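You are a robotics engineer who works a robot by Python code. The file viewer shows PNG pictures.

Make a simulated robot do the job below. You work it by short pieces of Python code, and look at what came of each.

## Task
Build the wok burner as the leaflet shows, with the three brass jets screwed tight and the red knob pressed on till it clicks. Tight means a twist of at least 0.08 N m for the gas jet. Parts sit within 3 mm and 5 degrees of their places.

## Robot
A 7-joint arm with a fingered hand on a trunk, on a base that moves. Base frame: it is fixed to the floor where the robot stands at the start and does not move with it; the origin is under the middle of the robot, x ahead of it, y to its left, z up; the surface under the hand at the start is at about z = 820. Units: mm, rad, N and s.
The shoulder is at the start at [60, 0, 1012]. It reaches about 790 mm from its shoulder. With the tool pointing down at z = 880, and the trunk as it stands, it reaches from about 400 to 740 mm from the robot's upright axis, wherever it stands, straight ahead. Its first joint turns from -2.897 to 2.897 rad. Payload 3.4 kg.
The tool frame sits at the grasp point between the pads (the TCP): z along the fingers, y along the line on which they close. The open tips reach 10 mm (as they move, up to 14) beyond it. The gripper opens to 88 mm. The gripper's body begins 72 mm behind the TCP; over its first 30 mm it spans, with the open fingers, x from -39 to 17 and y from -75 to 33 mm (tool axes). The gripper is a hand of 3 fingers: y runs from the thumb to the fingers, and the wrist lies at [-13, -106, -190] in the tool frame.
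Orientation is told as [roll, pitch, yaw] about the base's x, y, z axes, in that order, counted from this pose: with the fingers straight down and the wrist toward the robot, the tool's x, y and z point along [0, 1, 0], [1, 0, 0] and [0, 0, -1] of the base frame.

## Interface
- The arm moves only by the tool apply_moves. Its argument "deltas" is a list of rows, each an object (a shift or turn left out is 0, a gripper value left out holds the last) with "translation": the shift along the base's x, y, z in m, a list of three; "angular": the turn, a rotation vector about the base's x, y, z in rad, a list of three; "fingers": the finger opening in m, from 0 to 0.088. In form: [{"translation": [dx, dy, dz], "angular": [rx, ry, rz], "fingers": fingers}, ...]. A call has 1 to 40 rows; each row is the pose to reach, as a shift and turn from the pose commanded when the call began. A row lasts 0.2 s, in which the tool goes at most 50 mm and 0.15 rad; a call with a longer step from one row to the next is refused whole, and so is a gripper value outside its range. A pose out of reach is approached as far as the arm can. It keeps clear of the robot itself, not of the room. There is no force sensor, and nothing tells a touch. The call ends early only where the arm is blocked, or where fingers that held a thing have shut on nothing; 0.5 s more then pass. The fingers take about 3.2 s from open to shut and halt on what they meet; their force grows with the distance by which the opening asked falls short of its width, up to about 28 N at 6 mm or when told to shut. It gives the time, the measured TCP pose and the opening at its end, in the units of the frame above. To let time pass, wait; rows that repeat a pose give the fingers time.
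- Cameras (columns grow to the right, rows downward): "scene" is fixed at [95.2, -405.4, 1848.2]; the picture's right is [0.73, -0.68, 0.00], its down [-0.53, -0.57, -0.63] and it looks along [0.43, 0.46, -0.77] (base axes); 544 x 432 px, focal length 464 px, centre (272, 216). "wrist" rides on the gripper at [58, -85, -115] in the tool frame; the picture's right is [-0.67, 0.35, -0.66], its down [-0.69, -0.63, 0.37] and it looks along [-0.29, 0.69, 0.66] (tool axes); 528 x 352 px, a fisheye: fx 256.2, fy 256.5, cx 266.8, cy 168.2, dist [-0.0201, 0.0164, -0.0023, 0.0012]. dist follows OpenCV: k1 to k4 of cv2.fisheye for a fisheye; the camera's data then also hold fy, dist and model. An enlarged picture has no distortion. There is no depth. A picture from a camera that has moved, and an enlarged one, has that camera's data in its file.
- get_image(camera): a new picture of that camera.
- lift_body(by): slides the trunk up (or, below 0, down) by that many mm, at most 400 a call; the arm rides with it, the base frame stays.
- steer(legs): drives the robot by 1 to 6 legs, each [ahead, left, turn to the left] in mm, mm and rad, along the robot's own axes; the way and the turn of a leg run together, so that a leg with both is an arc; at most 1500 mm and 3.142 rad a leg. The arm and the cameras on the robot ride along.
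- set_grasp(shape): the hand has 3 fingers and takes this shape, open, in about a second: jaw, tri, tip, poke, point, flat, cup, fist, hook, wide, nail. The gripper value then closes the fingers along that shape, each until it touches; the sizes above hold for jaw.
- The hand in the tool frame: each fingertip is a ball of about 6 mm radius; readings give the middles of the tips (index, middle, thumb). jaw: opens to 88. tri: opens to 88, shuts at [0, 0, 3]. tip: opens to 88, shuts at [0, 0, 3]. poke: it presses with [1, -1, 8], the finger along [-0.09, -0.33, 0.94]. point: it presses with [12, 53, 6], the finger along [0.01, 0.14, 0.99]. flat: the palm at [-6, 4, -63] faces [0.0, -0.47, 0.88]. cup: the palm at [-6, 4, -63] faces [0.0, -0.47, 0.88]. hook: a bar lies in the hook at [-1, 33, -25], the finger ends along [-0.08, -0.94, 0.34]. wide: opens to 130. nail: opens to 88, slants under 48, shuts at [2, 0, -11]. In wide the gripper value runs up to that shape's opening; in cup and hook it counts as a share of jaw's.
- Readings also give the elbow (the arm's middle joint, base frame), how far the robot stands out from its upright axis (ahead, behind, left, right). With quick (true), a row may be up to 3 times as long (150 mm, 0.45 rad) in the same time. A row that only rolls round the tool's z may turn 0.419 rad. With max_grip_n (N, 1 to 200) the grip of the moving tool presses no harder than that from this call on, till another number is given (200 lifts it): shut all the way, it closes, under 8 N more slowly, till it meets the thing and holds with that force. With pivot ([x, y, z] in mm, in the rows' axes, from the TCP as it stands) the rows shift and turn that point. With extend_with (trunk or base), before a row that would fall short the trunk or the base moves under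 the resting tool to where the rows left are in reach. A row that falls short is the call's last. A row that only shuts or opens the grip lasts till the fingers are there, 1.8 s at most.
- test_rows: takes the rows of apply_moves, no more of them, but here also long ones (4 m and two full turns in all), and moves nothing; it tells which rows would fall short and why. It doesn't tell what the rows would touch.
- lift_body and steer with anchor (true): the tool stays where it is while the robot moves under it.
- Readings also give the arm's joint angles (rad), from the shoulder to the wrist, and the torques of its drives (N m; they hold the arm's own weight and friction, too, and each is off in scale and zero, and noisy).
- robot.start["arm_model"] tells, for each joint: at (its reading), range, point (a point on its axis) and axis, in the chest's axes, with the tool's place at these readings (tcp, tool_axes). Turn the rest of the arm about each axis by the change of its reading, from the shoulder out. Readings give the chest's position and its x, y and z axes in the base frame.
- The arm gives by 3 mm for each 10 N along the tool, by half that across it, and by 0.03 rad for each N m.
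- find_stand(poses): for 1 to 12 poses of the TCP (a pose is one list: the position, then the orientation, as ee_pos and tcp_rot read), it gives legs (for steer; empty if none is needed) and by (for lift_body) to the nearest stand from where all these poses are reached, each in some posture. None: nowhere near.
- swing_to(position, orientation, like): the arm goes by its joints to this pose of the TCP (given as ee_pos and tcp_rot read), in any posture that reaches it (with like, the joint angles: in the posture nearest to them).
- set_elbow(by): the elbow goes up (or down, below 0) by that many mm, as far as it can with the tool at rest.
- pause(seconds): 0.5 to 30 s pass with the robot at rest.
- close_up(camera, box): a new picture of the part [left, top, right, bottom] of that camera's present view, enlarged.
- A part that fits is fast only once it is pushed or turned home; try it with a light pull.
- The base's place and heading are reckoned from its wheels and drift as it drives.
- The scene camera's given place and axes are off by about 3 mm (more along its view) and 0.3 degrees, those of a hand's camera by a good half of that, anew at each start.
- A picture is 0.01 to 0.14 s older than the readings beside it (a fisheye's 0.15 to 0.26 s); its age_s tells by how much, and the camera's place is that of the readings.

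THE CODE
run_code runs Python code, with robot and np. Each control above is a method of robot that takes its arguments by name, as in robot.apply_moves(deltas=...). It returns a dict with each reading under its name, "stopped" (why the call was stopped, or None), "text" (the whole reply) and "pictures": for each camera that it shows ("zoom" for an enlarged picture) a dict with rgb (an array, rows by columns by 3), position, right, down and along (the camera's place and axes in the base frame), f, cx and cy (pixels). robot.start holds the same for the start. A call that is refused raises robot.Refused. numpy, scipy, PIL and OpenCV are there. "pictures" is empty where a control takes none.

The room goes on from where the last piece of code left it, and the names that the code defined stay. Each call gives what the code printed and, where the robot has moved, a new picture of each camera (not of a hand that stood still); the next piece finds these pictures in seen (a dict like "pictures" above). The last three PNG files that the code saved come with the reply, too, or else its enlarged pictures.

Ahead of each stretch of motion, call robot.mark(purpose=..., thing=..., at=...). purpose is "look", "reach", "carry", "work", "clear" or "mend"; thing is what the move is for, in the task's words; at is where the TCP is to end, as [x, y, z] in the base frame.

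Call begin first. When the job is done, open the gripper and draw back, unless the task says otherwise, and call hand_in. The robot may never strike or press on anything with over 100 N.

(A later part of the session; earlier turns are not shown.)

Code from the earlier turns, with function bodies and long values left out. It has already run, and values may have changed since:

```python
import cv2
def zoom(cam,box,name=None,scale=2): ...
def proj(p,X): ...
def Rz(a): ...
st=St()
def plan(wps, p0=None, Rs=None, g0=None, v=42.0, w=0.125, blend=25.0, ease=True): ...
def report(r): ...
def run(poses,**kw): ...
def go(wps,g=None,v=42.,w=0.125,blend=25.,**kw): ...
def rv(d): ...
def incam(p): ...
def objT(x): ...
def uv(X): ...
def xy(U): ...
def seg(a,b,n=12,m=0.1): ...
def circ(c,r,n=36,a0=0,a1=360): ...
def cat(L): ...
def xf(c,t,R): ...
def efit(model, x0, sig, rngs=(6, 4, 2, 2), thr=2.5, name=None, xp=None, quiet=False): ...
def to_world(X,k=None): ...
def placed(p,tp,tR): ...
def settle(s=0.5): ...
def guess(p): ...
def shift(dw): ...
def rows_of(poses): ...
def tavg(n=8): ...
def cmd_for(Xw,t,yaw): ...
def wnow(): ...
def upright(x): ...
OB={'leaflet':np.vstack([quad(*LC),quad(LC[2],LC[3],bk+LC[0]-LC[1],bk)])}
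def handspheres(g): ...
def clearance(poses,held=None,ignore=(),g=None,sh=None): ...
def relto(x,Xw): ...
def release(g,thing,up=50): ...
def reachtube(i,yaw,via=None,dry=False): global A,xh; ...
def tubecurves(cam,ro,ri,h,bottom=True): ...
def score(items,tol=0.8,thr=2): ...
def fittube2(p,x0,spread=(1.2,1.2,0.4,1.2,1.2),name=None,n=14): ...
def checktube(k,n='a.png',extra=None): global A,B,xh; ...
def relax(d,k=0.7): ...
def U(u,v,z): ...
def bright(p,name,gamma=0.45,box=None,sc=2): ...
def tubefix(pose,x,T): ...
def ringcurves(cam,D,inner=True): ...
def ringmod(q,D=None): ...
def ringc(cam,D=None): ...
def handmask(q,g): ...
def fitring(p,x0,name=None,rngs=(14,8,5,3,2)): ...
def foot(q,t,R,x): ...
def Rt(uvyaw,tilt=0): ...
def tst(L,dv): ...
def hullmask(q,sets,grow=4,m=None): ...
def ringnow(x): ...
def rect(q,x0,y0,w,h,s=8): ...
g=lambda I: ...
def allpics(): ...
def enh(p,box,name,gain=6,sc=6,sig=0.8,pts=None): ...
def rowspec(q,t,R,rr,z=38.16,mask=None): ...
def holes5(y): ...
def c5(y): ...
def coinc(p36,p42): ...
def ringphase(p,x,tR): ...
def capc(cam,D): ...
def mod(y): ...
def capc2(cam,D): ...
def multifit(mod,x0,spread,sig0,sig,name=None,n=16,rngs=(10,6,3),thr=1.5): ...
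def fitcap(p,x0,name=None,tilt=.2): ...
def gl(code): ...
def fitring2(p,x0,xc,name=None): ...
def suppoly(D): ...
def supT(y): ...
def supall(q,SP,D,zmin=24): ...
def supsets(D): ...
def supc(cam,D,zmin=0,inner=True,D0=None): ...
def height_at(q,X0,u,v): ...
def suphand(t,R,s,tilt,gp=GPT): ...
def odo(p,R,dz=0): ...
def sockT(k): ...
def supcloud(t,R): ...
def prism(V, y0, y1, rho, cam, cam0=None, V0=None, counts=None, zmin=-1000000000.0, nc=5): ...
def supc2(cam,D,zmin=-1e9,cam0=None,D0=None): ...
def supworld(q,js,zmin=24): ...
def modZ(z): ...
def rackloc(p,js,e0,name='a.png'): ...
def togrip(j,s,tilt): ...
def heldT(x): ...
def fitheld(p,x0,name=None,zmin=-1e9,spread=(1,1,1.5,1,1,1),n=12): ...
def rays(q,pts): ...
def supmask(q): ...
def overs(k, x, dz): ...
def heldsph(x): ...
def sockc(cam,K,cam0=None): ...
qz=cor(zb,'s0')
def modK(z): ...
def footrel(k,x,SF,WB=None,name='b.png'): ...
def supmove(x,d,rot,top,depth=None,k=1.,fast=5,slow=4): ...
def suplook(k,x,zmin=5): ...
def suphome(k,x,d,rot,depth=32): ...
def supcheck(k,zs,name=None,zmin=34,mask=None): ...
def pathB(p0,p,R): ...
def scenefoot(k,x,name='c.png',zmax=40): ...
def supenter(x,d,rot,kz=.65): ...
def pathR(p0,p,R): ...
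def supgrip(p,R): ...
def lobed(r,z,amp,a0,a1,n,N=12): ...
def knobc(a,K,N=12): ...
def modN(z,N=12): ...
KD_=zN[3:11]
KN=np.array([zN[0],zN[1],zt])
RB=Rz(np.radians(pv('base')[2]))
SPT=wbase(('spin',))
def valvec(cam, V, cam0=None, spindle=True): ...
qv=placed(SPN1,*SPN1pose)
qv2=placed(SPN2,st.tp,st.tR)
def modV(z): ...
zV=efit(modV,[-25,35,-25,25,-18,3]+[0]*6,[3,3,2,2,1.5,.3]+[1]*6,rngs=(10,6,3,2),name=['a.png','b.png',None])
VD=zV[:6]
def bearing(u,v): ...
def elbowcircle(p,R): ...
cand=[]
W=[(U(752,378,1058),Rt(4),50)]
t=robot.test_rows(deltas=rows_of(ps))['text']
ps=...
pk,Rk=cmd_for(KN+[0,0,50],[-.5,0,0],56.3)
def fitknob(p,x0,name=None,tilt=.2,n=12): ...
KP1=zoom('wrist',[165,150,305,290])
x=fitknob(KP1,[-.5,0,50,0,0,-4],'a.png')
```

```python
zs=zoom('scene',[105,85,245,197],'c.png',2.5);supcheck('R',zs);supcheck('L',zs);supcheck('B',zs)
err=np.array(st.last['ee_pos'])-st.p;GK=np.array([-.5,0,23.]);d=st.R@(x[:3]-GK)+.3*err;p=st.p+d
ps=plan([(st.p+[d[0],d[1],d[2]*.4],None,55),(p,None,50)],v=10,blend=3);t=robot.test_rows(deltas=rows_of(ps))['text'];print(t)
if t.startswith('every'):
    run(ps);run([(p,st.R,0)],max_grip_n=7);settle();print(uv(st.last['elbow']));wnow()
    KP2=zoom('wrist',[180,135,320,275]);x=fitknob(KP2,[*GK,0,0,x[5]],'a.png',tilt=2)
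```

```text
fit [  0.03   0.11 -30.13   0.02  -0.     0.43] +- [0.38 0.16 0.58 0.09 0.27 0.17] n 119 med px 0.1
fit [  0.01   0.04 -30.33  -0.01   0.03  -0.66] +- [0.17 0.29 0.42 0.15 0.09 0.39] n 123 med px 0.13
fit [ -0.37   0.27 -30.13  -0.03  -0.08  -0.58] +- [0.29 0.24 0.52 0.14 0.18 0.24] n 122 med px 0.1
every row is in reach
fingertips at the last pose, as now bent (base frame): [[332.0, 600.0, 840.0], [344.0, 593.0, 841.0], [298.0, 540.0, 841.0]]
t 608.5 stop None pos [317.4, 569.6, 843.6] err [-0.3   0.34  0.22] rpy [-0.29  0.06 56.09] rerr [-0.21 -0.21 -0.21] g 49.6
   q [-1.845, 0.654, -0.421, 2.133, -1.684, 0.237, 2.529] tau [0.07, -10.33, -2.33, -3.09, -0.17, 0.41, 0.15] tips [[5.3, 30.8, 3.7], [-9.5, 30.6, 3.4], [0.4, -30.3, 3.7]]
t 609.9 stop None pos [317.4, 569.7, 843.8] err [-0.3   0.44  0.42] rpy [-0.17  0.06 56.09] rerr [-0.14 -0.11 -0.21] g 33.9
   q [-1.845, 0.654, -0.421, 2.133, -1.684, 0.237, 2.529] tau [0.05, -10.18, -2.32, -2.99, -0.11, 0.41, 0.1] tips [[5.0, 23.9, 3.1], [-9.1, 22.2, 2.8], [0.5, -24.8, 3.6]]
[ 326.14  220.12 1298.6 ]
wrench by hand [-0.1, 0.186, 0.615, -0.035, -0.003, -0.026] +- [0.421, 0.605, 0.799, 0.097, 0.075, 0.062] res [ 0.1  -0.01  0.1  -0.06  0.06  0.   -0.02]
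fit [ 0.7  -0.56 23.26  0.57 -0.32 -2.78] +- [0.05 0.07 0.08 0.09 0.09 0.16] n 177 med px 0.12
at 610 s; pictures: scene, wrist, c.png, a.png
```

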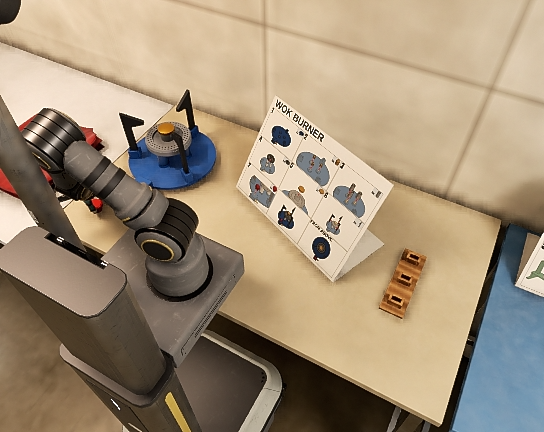

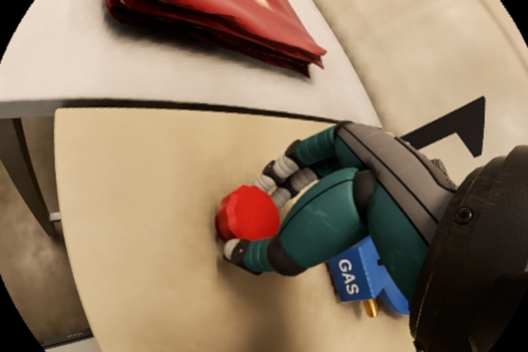

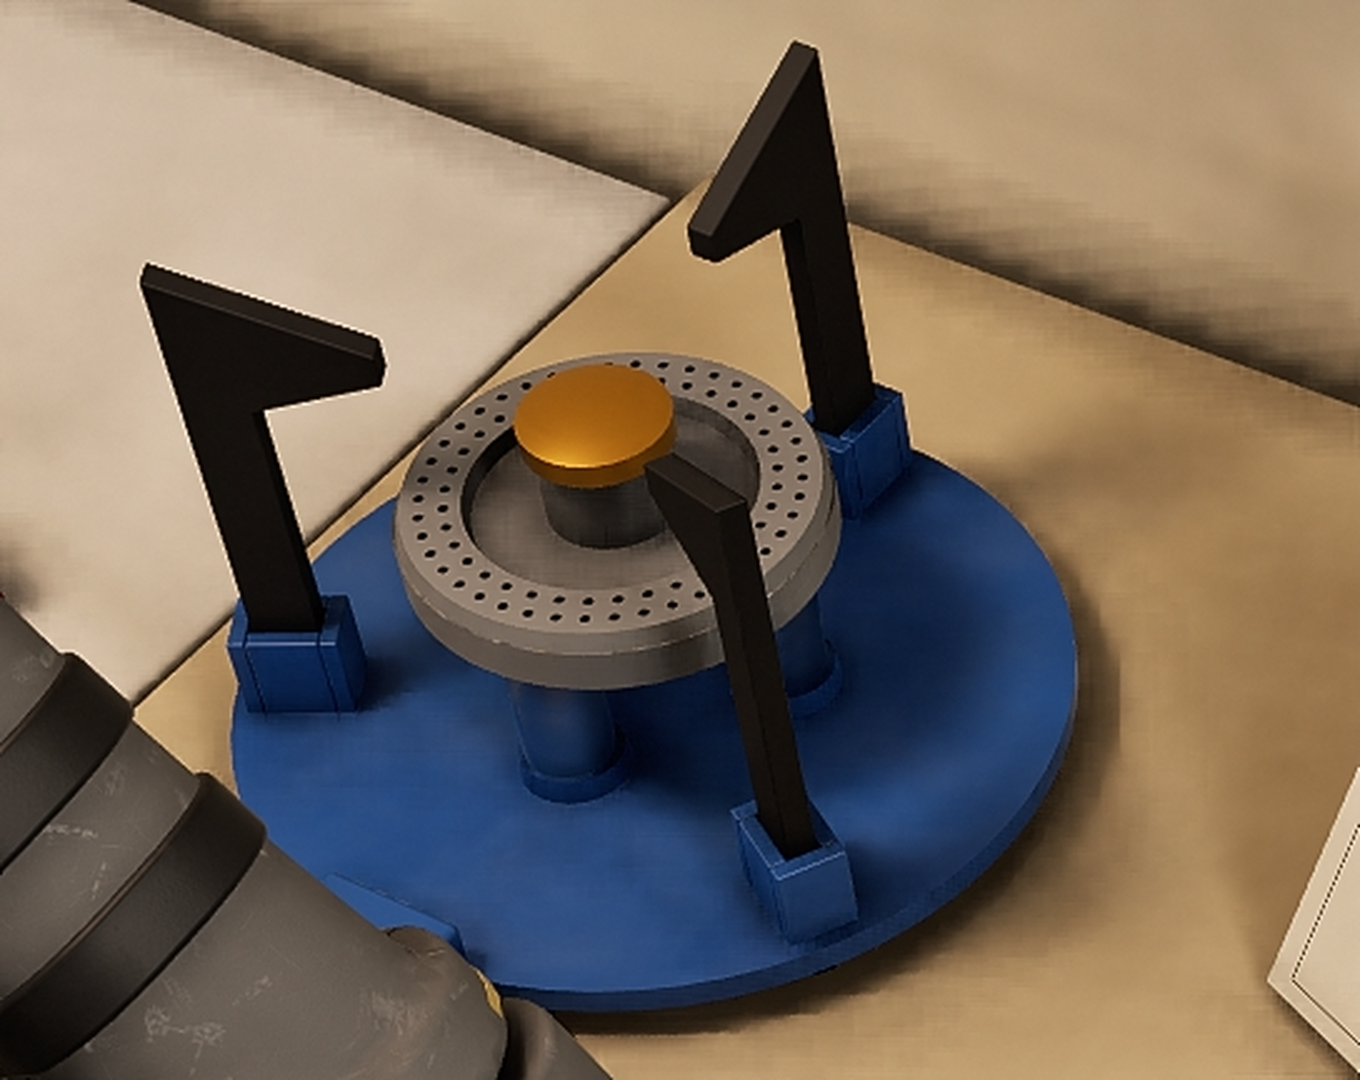

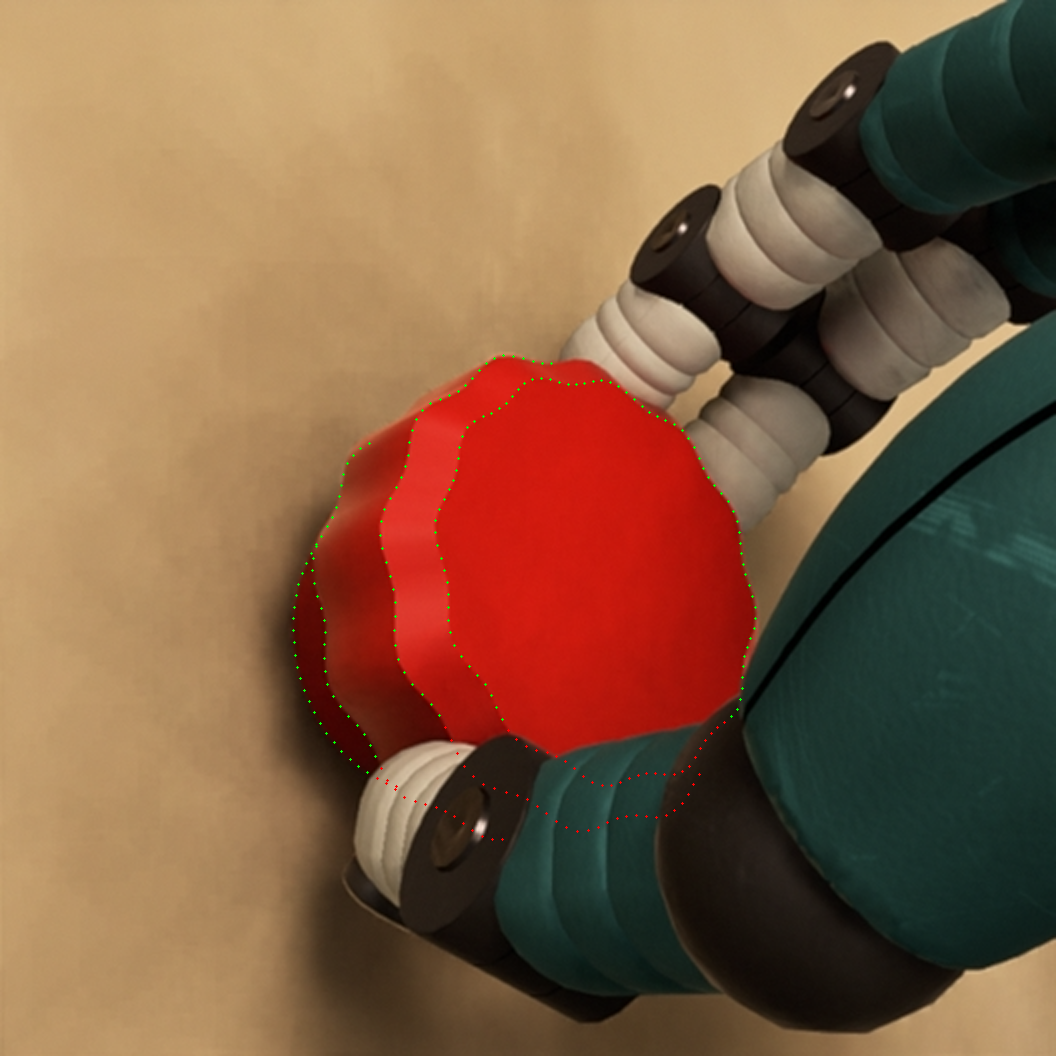

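```python
OB.pop('knob');p,R=cmd_for(SPT+[0,0,22],x[:3],50.7)
robot.mark(purpose='carry',thing='red knob',at=(p-[0,0,34]).tolist())
ps=plan([(st.p+xy([8,-5,70]),None,None),(p+xy([-25,18,14]),R,None),(p,R,None)],v=28,blend=16);clearance(ps,held=np.array([[0,0,4,21.],[0,0,14,16]]),g=36);t=robot.test_rows(deltas=rows_of(ps))['text'];print(t)
KHULL=cat([circ([0,0,0],14,16),circ([0,0,12.7],20,24),circ([0,0,24],20.6,24),circ([0,0,27],17.5,24)])[0]
def knoblook(x,spindle=True):
    settle();KP=zoom('wrist',[180,135,320,275]);VP=zoom('wrist',[140,155,290,305]);x=fitknob(KP,x,'a.png',tilt=2,n=6);w=wnow()
    t,Ro=objT(x);q=incam(VP);VP['mask']=hullmask(q,[t+KHULL@Ro.T],m=handmask(q,36),grow=3);tp,tR=guess(VP);cam=RB.T@(placed(VP,tp,tR)['position']-SPT);C_=xf(valvec(cam,VD,spindle=spindle),SPT,RB)
    e=multifit(lambda e:[(placed(VP,tp+e[:3],rv(e[3:])@tR),*C_)],np.zeros(6),(1,1,.5,0,0,0),[3,3,1,.1,.1,.3],[3,3,1,.1,.1,.3],'b.png',n=6,thr=2);st.tp,st.tR=tp+e[:3],rv(e[3:])@tR;st.off=st.tp-to_world(st.p)
    print('off',st.off,'flutes',round((np.degrees(np.arctan2(*(RB.T@st.tR@Ro[:,0])[1::-1]))+15)%30-15,1));return x,relto(x,SPT)
if t.startswith('every'):
    run([(p_,R_,0) for p_,R_,_ in ps],max_grip_n=14);x,d=knoblook(x);zs=zoom('scene',[100,140,190,212],'c.png',2.5)
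```

```text
rows 9 wrist dist 297 335 {'burner': (17, 8, 24), 'ring': (52, 8, 7), 'valve': (34, 8, 24), 'spin': (17, 8, 24)}
every row is in reach
fingertips at the last pose, as now bent (base frame): [[450.0, 553.0, 920.0], [460.0, 543.0, 920.0], [424.0, 513.0, 920.0]]
t 612.7 stop None pos [439.9, 532.0, 924.5] err [-0.13 -0.98  1.96] rpy [ 0.    0.06 50.94] rerr [-0.04  0.04  0.24] g 30.7
   q [-1.59, 0.284, -0.532, 2.316, -1.501, 0.173, 1.991] tau [-0.07, -7.5, -1.72, -4.23, -0.15, 0.14, 0.12] tips [[5.6, 22.3, 3.7], [-9.0, 21.3, 2.8], [0.3, -23.7, 2.3]]
fit [ 1.04 -0.82 22.99  0.59  0.51 -2.58] +- [0.05 0.09 0.11 0.09 0.09 0.18] n 178 med px 0.17
wrench by hand [-0.636, -0.439, 1.549, -0.045, -0.017, -0.026] +- [0.583, 0.632, 0.87, 0.092, 0.083, 0.055] res [-0.13  0.06 -0.05 -0.06  0.07  0.01 -0.02]
fit [-2.26  0.14  1.05 -0.05  0.08 -0.44] +- [0.16 0.11 0.19 0.09 0.1  0.14] n 108 med px 0.32
off [-1.97 -0.68 -0.19] flutes 0.1
foot minus target [-1.81 -0.34 24.01] tilt [0.78 0.1 ]
at 613 s; pictures: scene, wrist, a.png, b.png, c.png
```

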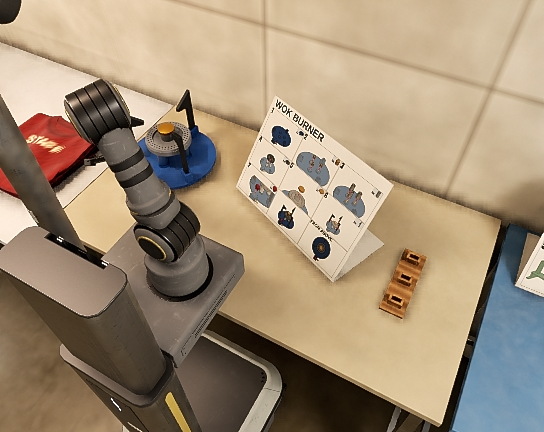

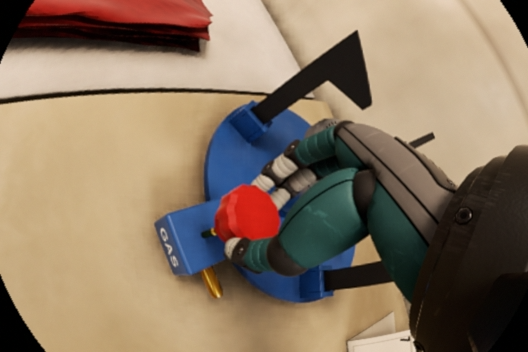

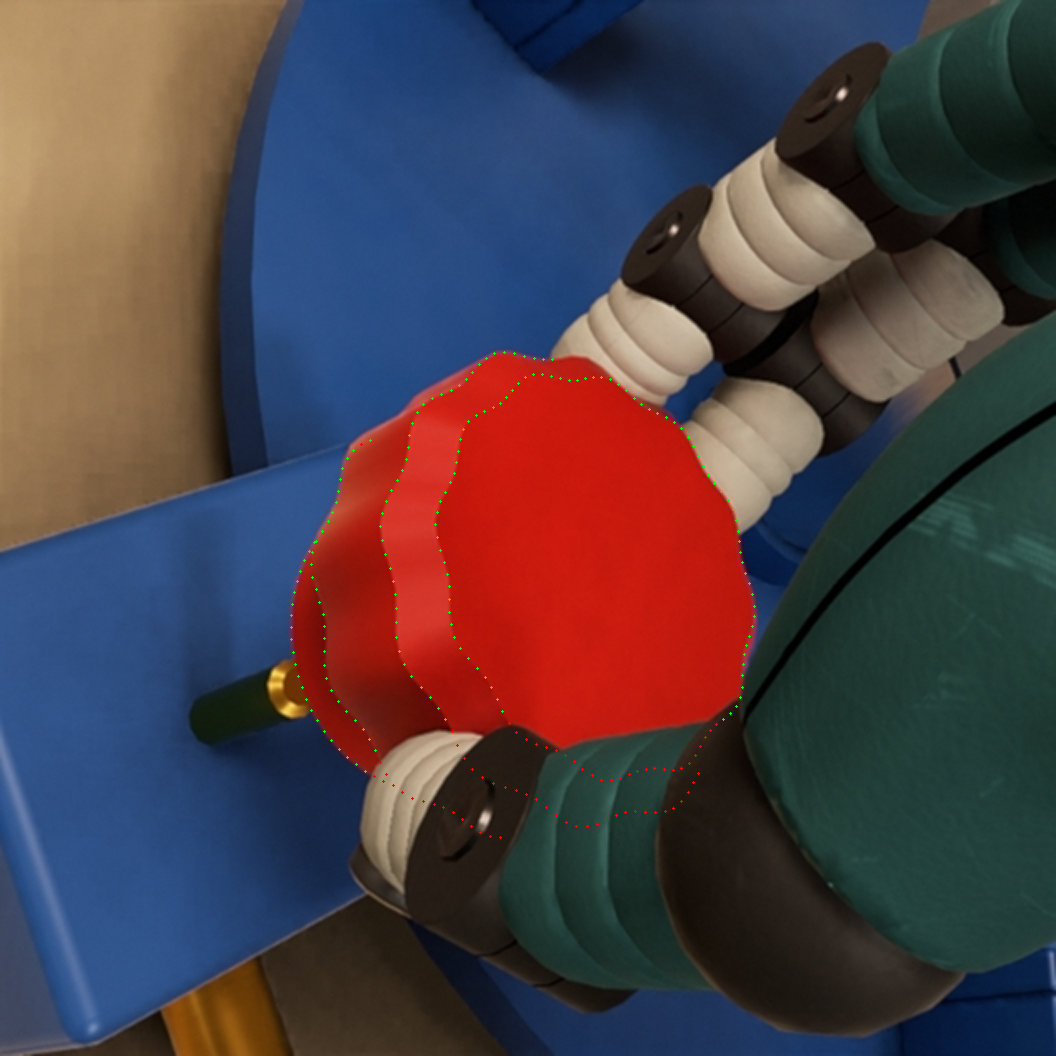

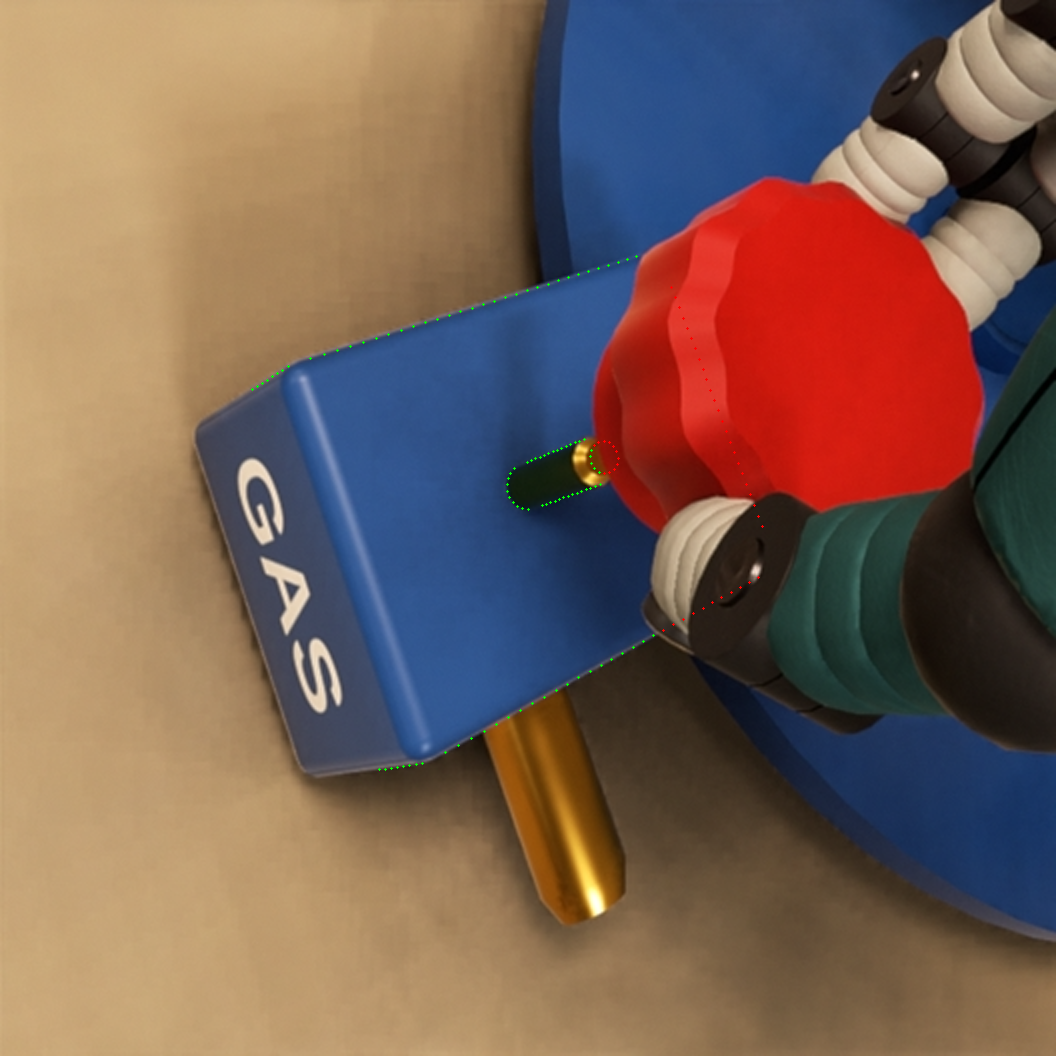

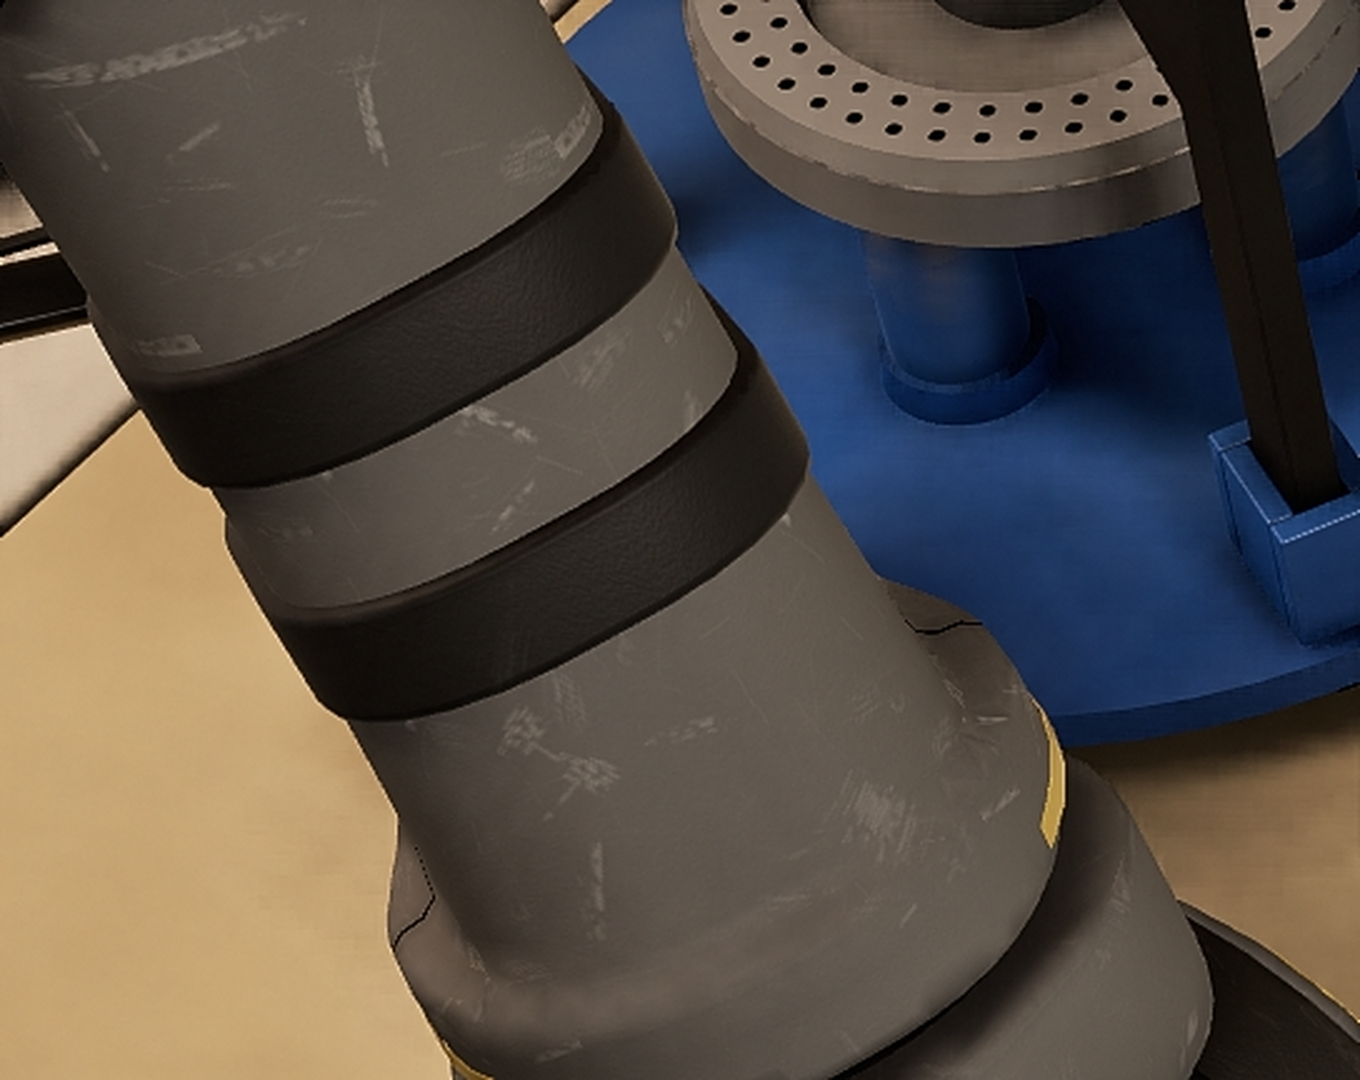

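```python
def valvec(cam,V,cam0=None,spindle=True):
    x0,x1,y0,y1,zv,rs,ztop,rho=V;cam0=cam if cam0 is None else cam0;f=lambda x0,x1,zv:np.array([(x0,zv-40),(x1,zv-40),(x1,zv),(x0,zv)],float)
    L=[prism(f(x0,x1,zv),y0,y1,rho,cam,cam0,f(-25,35,-18),[1,8,30,14],zmin=-44 if cam0[0]<-25 and cam0[2]<400 else -34,nc=24)]
    if spindle:
        a=np.arctan2(cam[1],cam[0]);n=np.array([-np.sin(a),np.cos(a),0]);a=np.degrees(a)
        L+=[seg(s*rs*n+[0,0,zv],s*rs*n+[0,0,ztop-1],14) for s in(-1,1)]+[circ([0,0,zv],rs,10,a-70,a+70),circ([0,0,ztop-1],rs,12,a-80,a+80)]+([circ([0,0,ztop],rs-1,8,a+130,a+230)] if cam0[2]>400 else [])
    return cat(L)
VP=zoom('wrist',[140,155,290,305]);t,Ro=objT(x);q=incam(VP);VP['mask']=hullmask(q,[t+KHULL@Ro.T],m=handmask(q,36),grow=2);tpv,tRv=guess(VP)
def modV(z):
    Q_=[qz,qv,qv2,placed(VP,tpv+z[14:17],rv(z[17:20])@tRv)];return [(q,*xf(valvec(RB.T@(q['position']-SPT),z[:8]),SPT+([z[8+2*i],z[9+2*i],0] if i<3 else 0),RB)) for i,q in enumerate(Q_)]
z0=np.r_[-25,34,-25,25,-19,3,-.7,2,zV[6:12],-2.2,.1,1,0,0,-.3]
zV2=efit(modV,z0,[1,1,.2,.2,1.5,.1,1,1]+[1]*6+[3,3,.5,.1,.1,.3],rngs=(4,3,2),name=['a.png',None,None,'b.png'],thr=2);VD=zV2[:8]
st.tp,st.tR=tpv+zV2[14:17],rv(zV2[17:20])@tRv;d=relto(x,SPT)
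```

```text
fit [-24.76  34.54 -25.12  24.9  -17.94   2.93  -0.01   2.2    0.16   0.23   0.36  -0.66   0.41  -0.85  -1.51   0.35   1.06  -0.01   0.03  -0.35] +- [0.12 0.18 0.07 0.07 0.49 0.02 0.46 0.33 0.16 0.45 0.11 0.04 0.12 0.04 0.26 0.11 0.24 0.08 0.09 0.13] n 533 med px 0.15
foot minus target [-1.04 -0.12 24.02] tilt [0.74 0.06]
at 613 s; pictures: a.png, b.png
```

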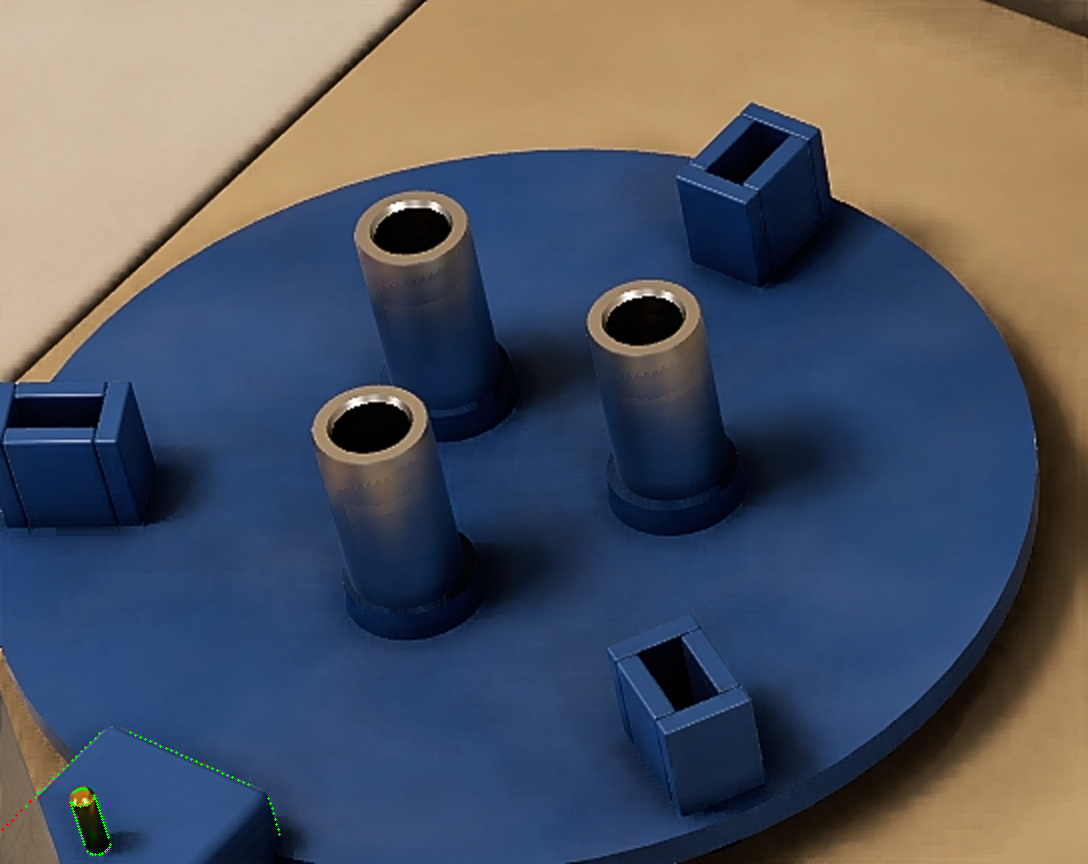

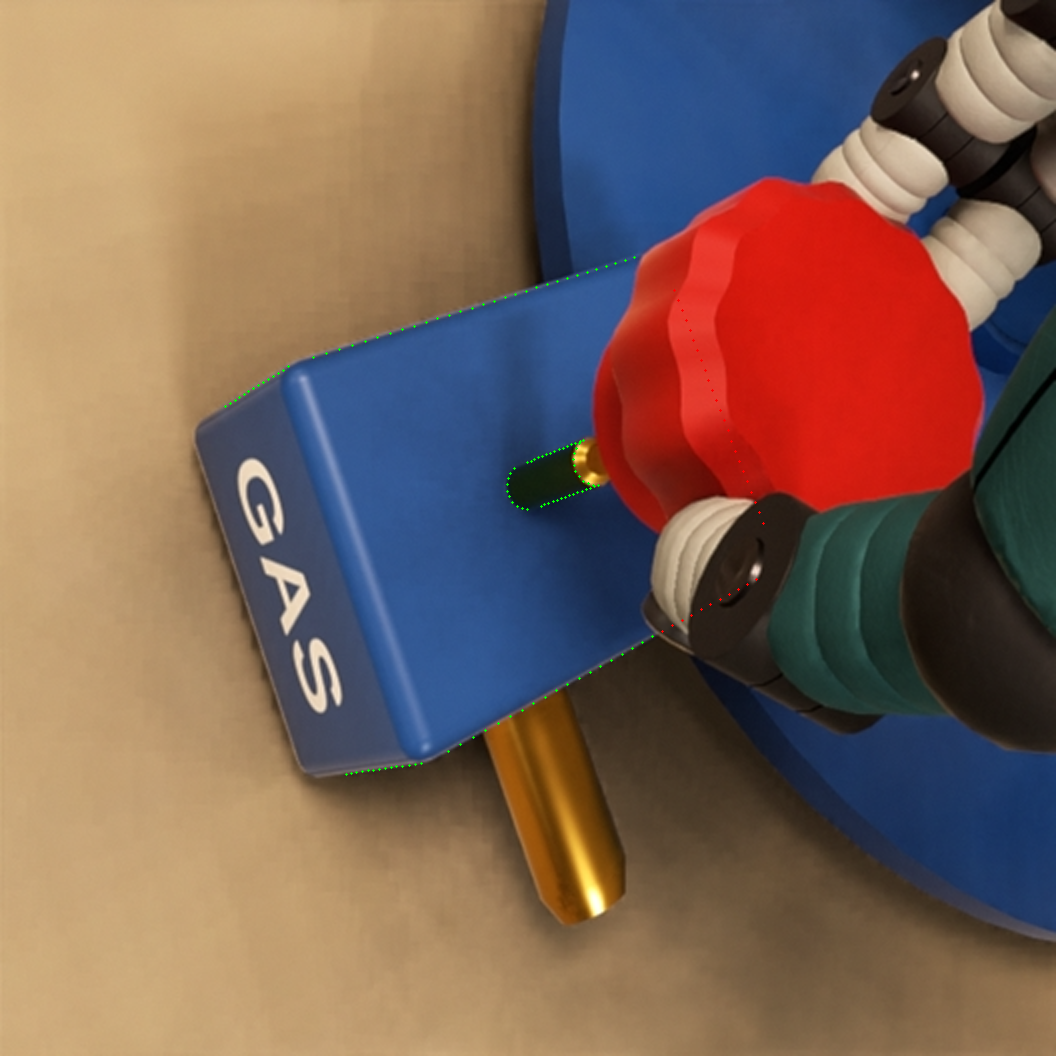

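```python
e,Rn=upright(x);b=shift(-d+[0,0,2.5])+e
run(plan([(b+[0,0,10],Rn,None),(b,None,None)],v=6,blend=1.5,ease=False));x,d=knoblook(x)
```

```text
t 614.6 stop None pos [441.1, 533.3, 901.6] err [0.32 0.23 0.56] rpy [-0.69 -0.46 50.88] rerr [-0.14 -0.08  0.17] g 29.9
   q [-1.578, 0.372, -0.508, 2.311, -1.901, 0.176, 2.428] tau [0.24, -7.81, -1.53, -3.77, -0.12, 0.34, 0.14] tips [[3.7, 21.6, 4.1], [-8.9, 19.8, 2.6], [1.9, -23.9, 3.3]]
fit [ 1.52 -0.84 23.22  0.37 -0.01 -5.37] +- [0.05 0.08 0.1  0.1  0.09 0.18] n 181 med px 0.16
wrench by hand [-0.952, -0.917, 2.334, -0.028, 0.005, -0.036] +- [0.565, 0.614, 0.904, 0.097, 0.078, 0.063] res [-0.07  0.03 -0.06 -0.05  0.06 -0.   -0.02]
fit [-1.82  0.21  0.57  0.02  0.02 -0.28] +- [0.12 0.09 0.15 0.09 0.1  0.15] n 65 med px 0.08
off [-1.73  0.08 -0.83] flutes -2.5
foot minus target [-0.88  0.82  1.61] tilt [-0.54 -0.21]
at 615 s; pictures: scene, wrist, a.png, b.png
```

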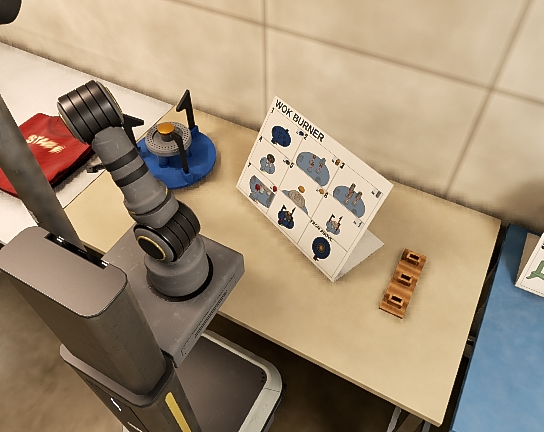

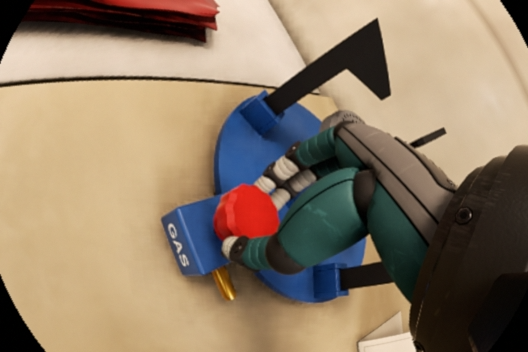

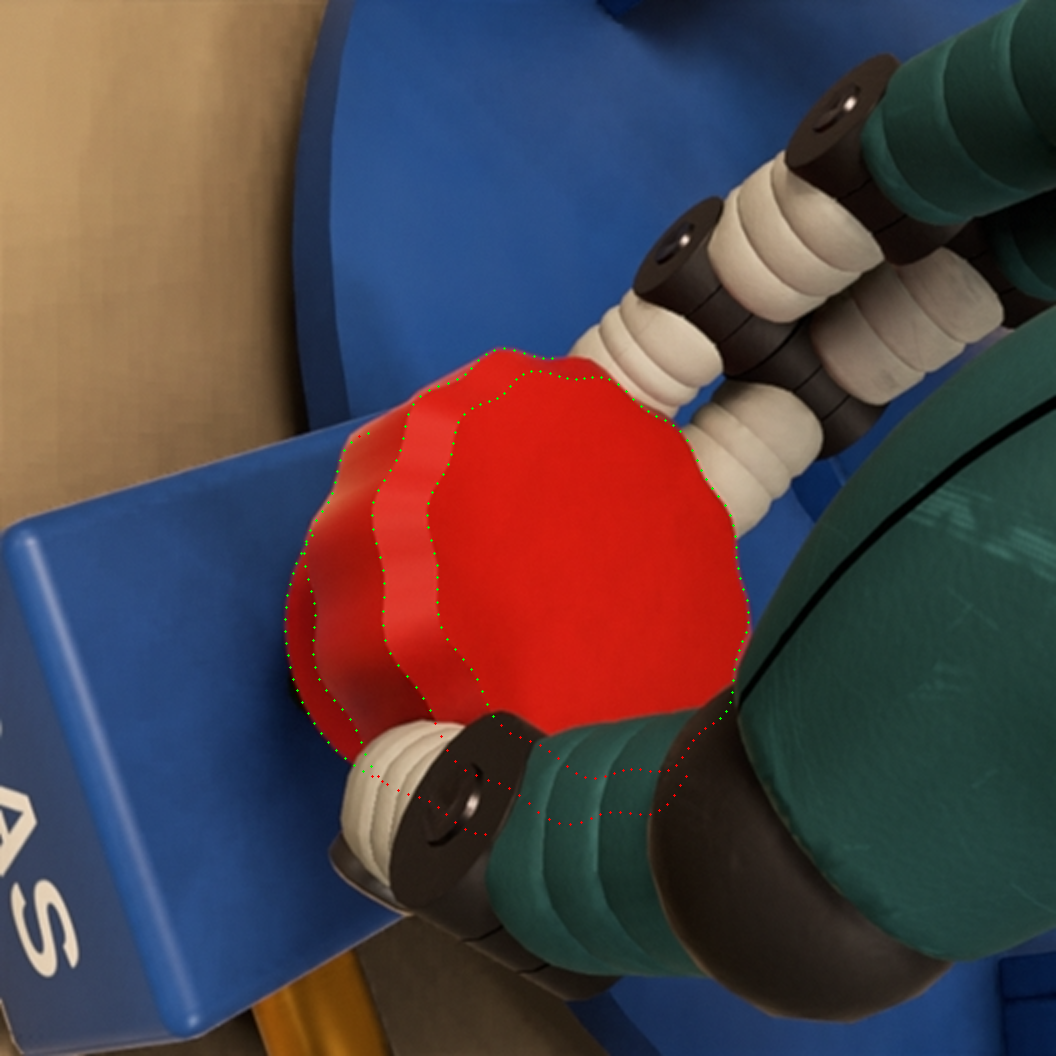

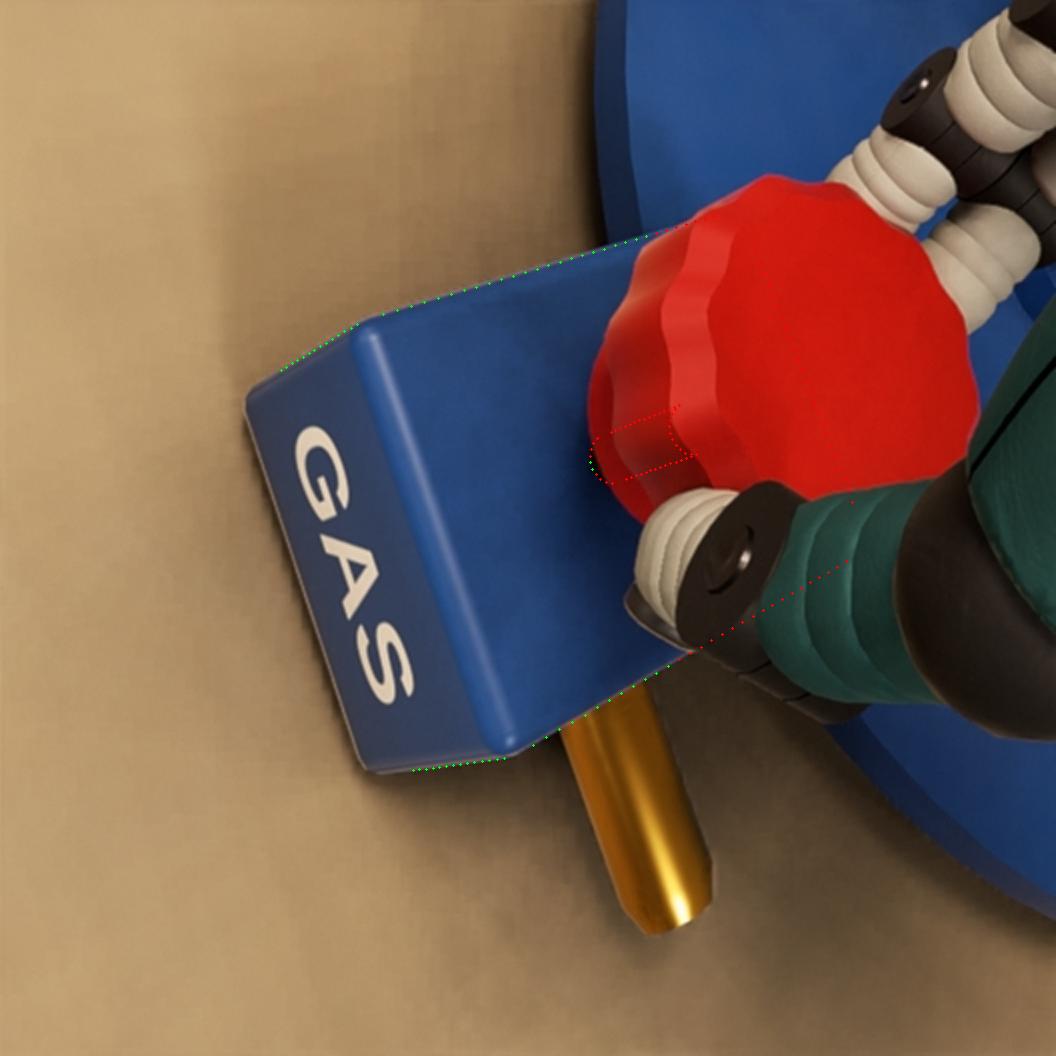

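```python
import inspect
x,d=knoblook(x,spindle=True)
print(x,d)
print(st.p, st.g)
```

```text
fit [ 1.16 -0.85 23.2   0.29  0.08 -4.47] +- [0.06 0.08 0.1  0.1  0.09 0.18] n 176 med px 0.16
wrench by hand [-0.196, -0.339, 1.144, -0.012, 0.024, -0.02] +- [0.565, 0.614, 0.904, 0.097, 0.078, 0.063] res [ 0.01  0.01 -0.04 -0.04  0.04 -0.01 -0.01]
fit [-1.78  0.21  0.62  0.02  0.03 -0.38] +- [0.12 0.09 0.14 0.09 0.1  0.15] n 68 med px 0.1
off [-1.69  0.09 -0.75] flutes -1.7
foot minus target [-0.57  0.58  1.72] tilt [-0.53 -0.08]
[ 1.16 -0.85 23.2   0.29  0.08 -4.47] [-0.57  0.58  1.72]
[440.78 533.07 901.04] 0.0
at 616 s; pictures: scene, wrist, a.png, b.png
```

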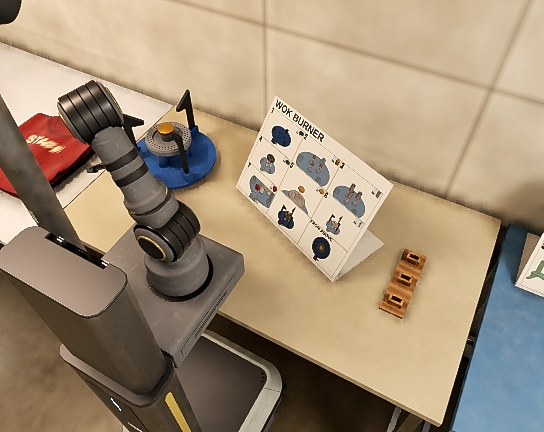

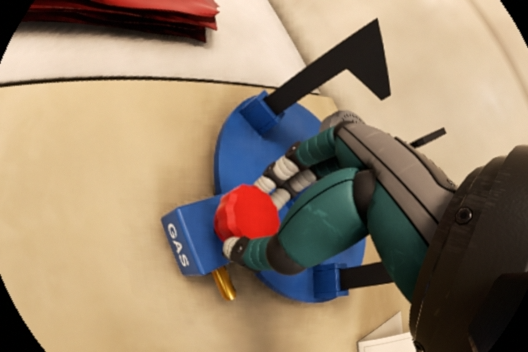

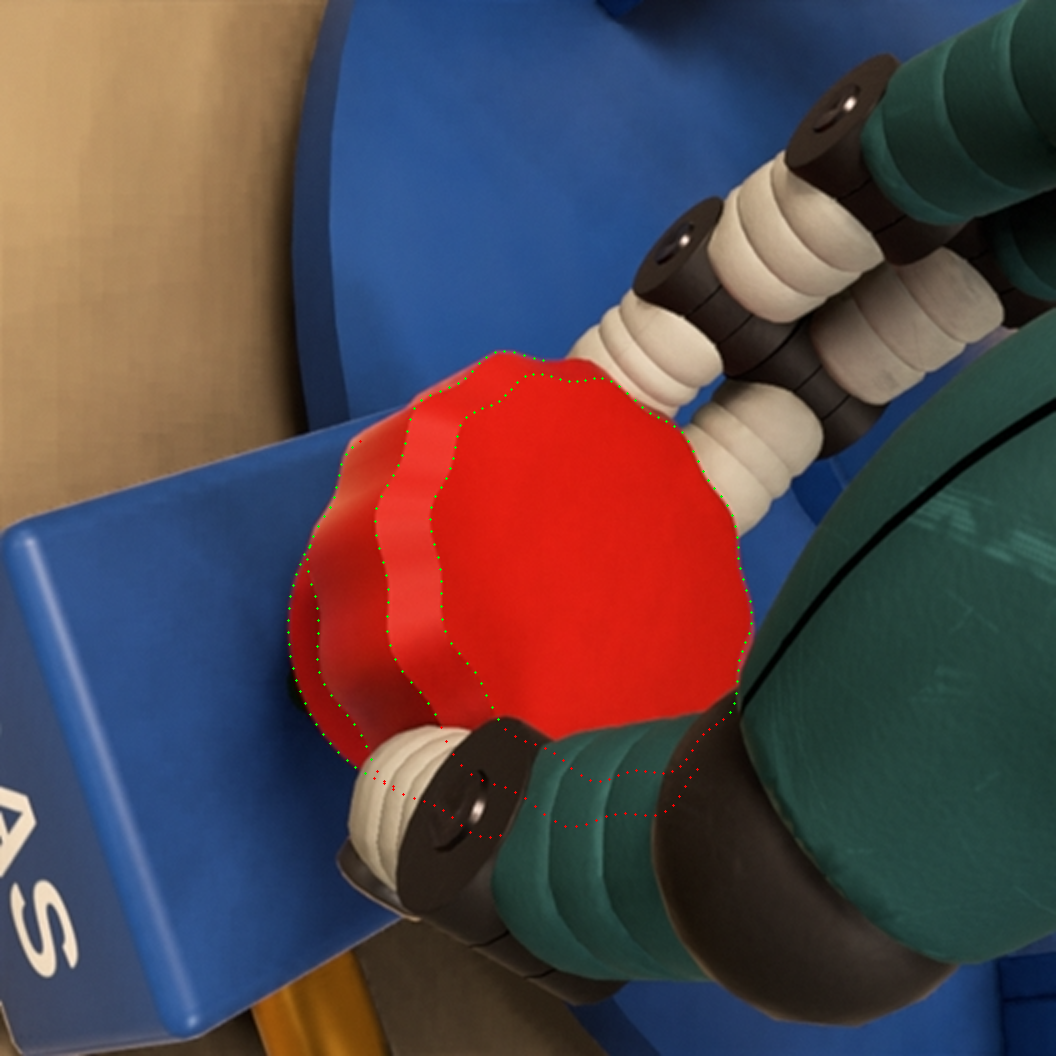

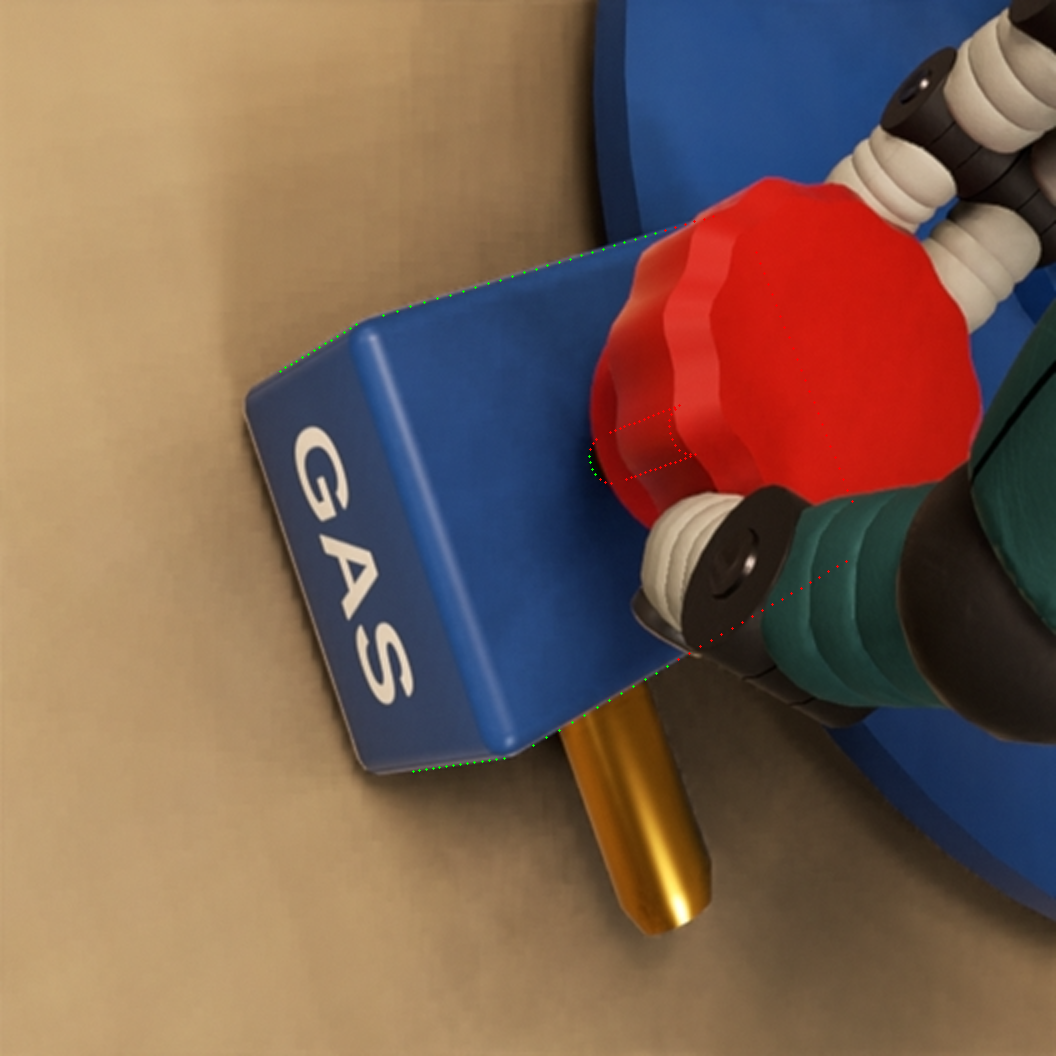

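```python
t,Ro=objT(x)
e,Rn=upright(x)
Rn=Rz(np.radians(1.7))@Rn
e=st.R@t-Rn@t
b=shift(-d+[0,0,1.2])+e;c=shift(-d+[0,0,-6])+e
ps=[(b,Rn,None)]+[(b+(c-b)*s,Rn,None) for s in (0.12,0.3,0.52,0.76,1)]
print(robot.test_rows(deltas=rows_of(ps))['text'][:300])
robot.mark(purpose='carry',thing='red knob',at=c.tolist())
r=run(ps)
x,d=knoblook(x,spindle=False)
```

```text
every row is in reach
fingertips at the last pose, as now bent (base frame): [[451.0, 552.0, 890.0], [461.0, 543.0, 891.0], [426.0, 514.0, 891.0]]
t 617.0 stop None pos [441.4, 532.1, 893.9] err [-0.16 -0.45  0.6 ] rpy [ 0.   -0.11 52.25] rerr [ 0.1   0.13 -0.15] g 29.9
   q [-1.456, 0.375, -0.401, 2.313, -2.086, 0.185, 2.566] tau [0.67, -7.91, -1.82, -2.93, -0.14, 0.63, 0.09] tips [[3.7, 21.6, 4.1], [-8.9, 19.8, 2.6], [0.0, -24.2, 2.7]]
fit [ 1.37 -1.21 23.    2.87  0.37 -2.19] +- [0.05 0.08 0.1  0.09 0.09 0.18] n 172 med px 0.14
wrench by hand [0.984, -0.547, -0.179, -0.022, -0.014, -0.016] +- [0.532, 0.598, 0.871, 0.098, 0.078, 0.064] res [ 0.02  0.01  0.07 -0.02  0.05  0.   -0.01]
fit [-1.83  0.03  0.87 -0.08  0.01 -0.67] +- [0.12 0.08 0.22 0.09 0.1  0.13] n 64 med px 0.15
off [-1.91 -0.3  -0.56] flutes 1.8
foot minus target [-0.66 -0.51 -5.62] tilt [ 2.38 -1.38]
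at 618 s; pictures: scene, wrist, a.png, b.png
```

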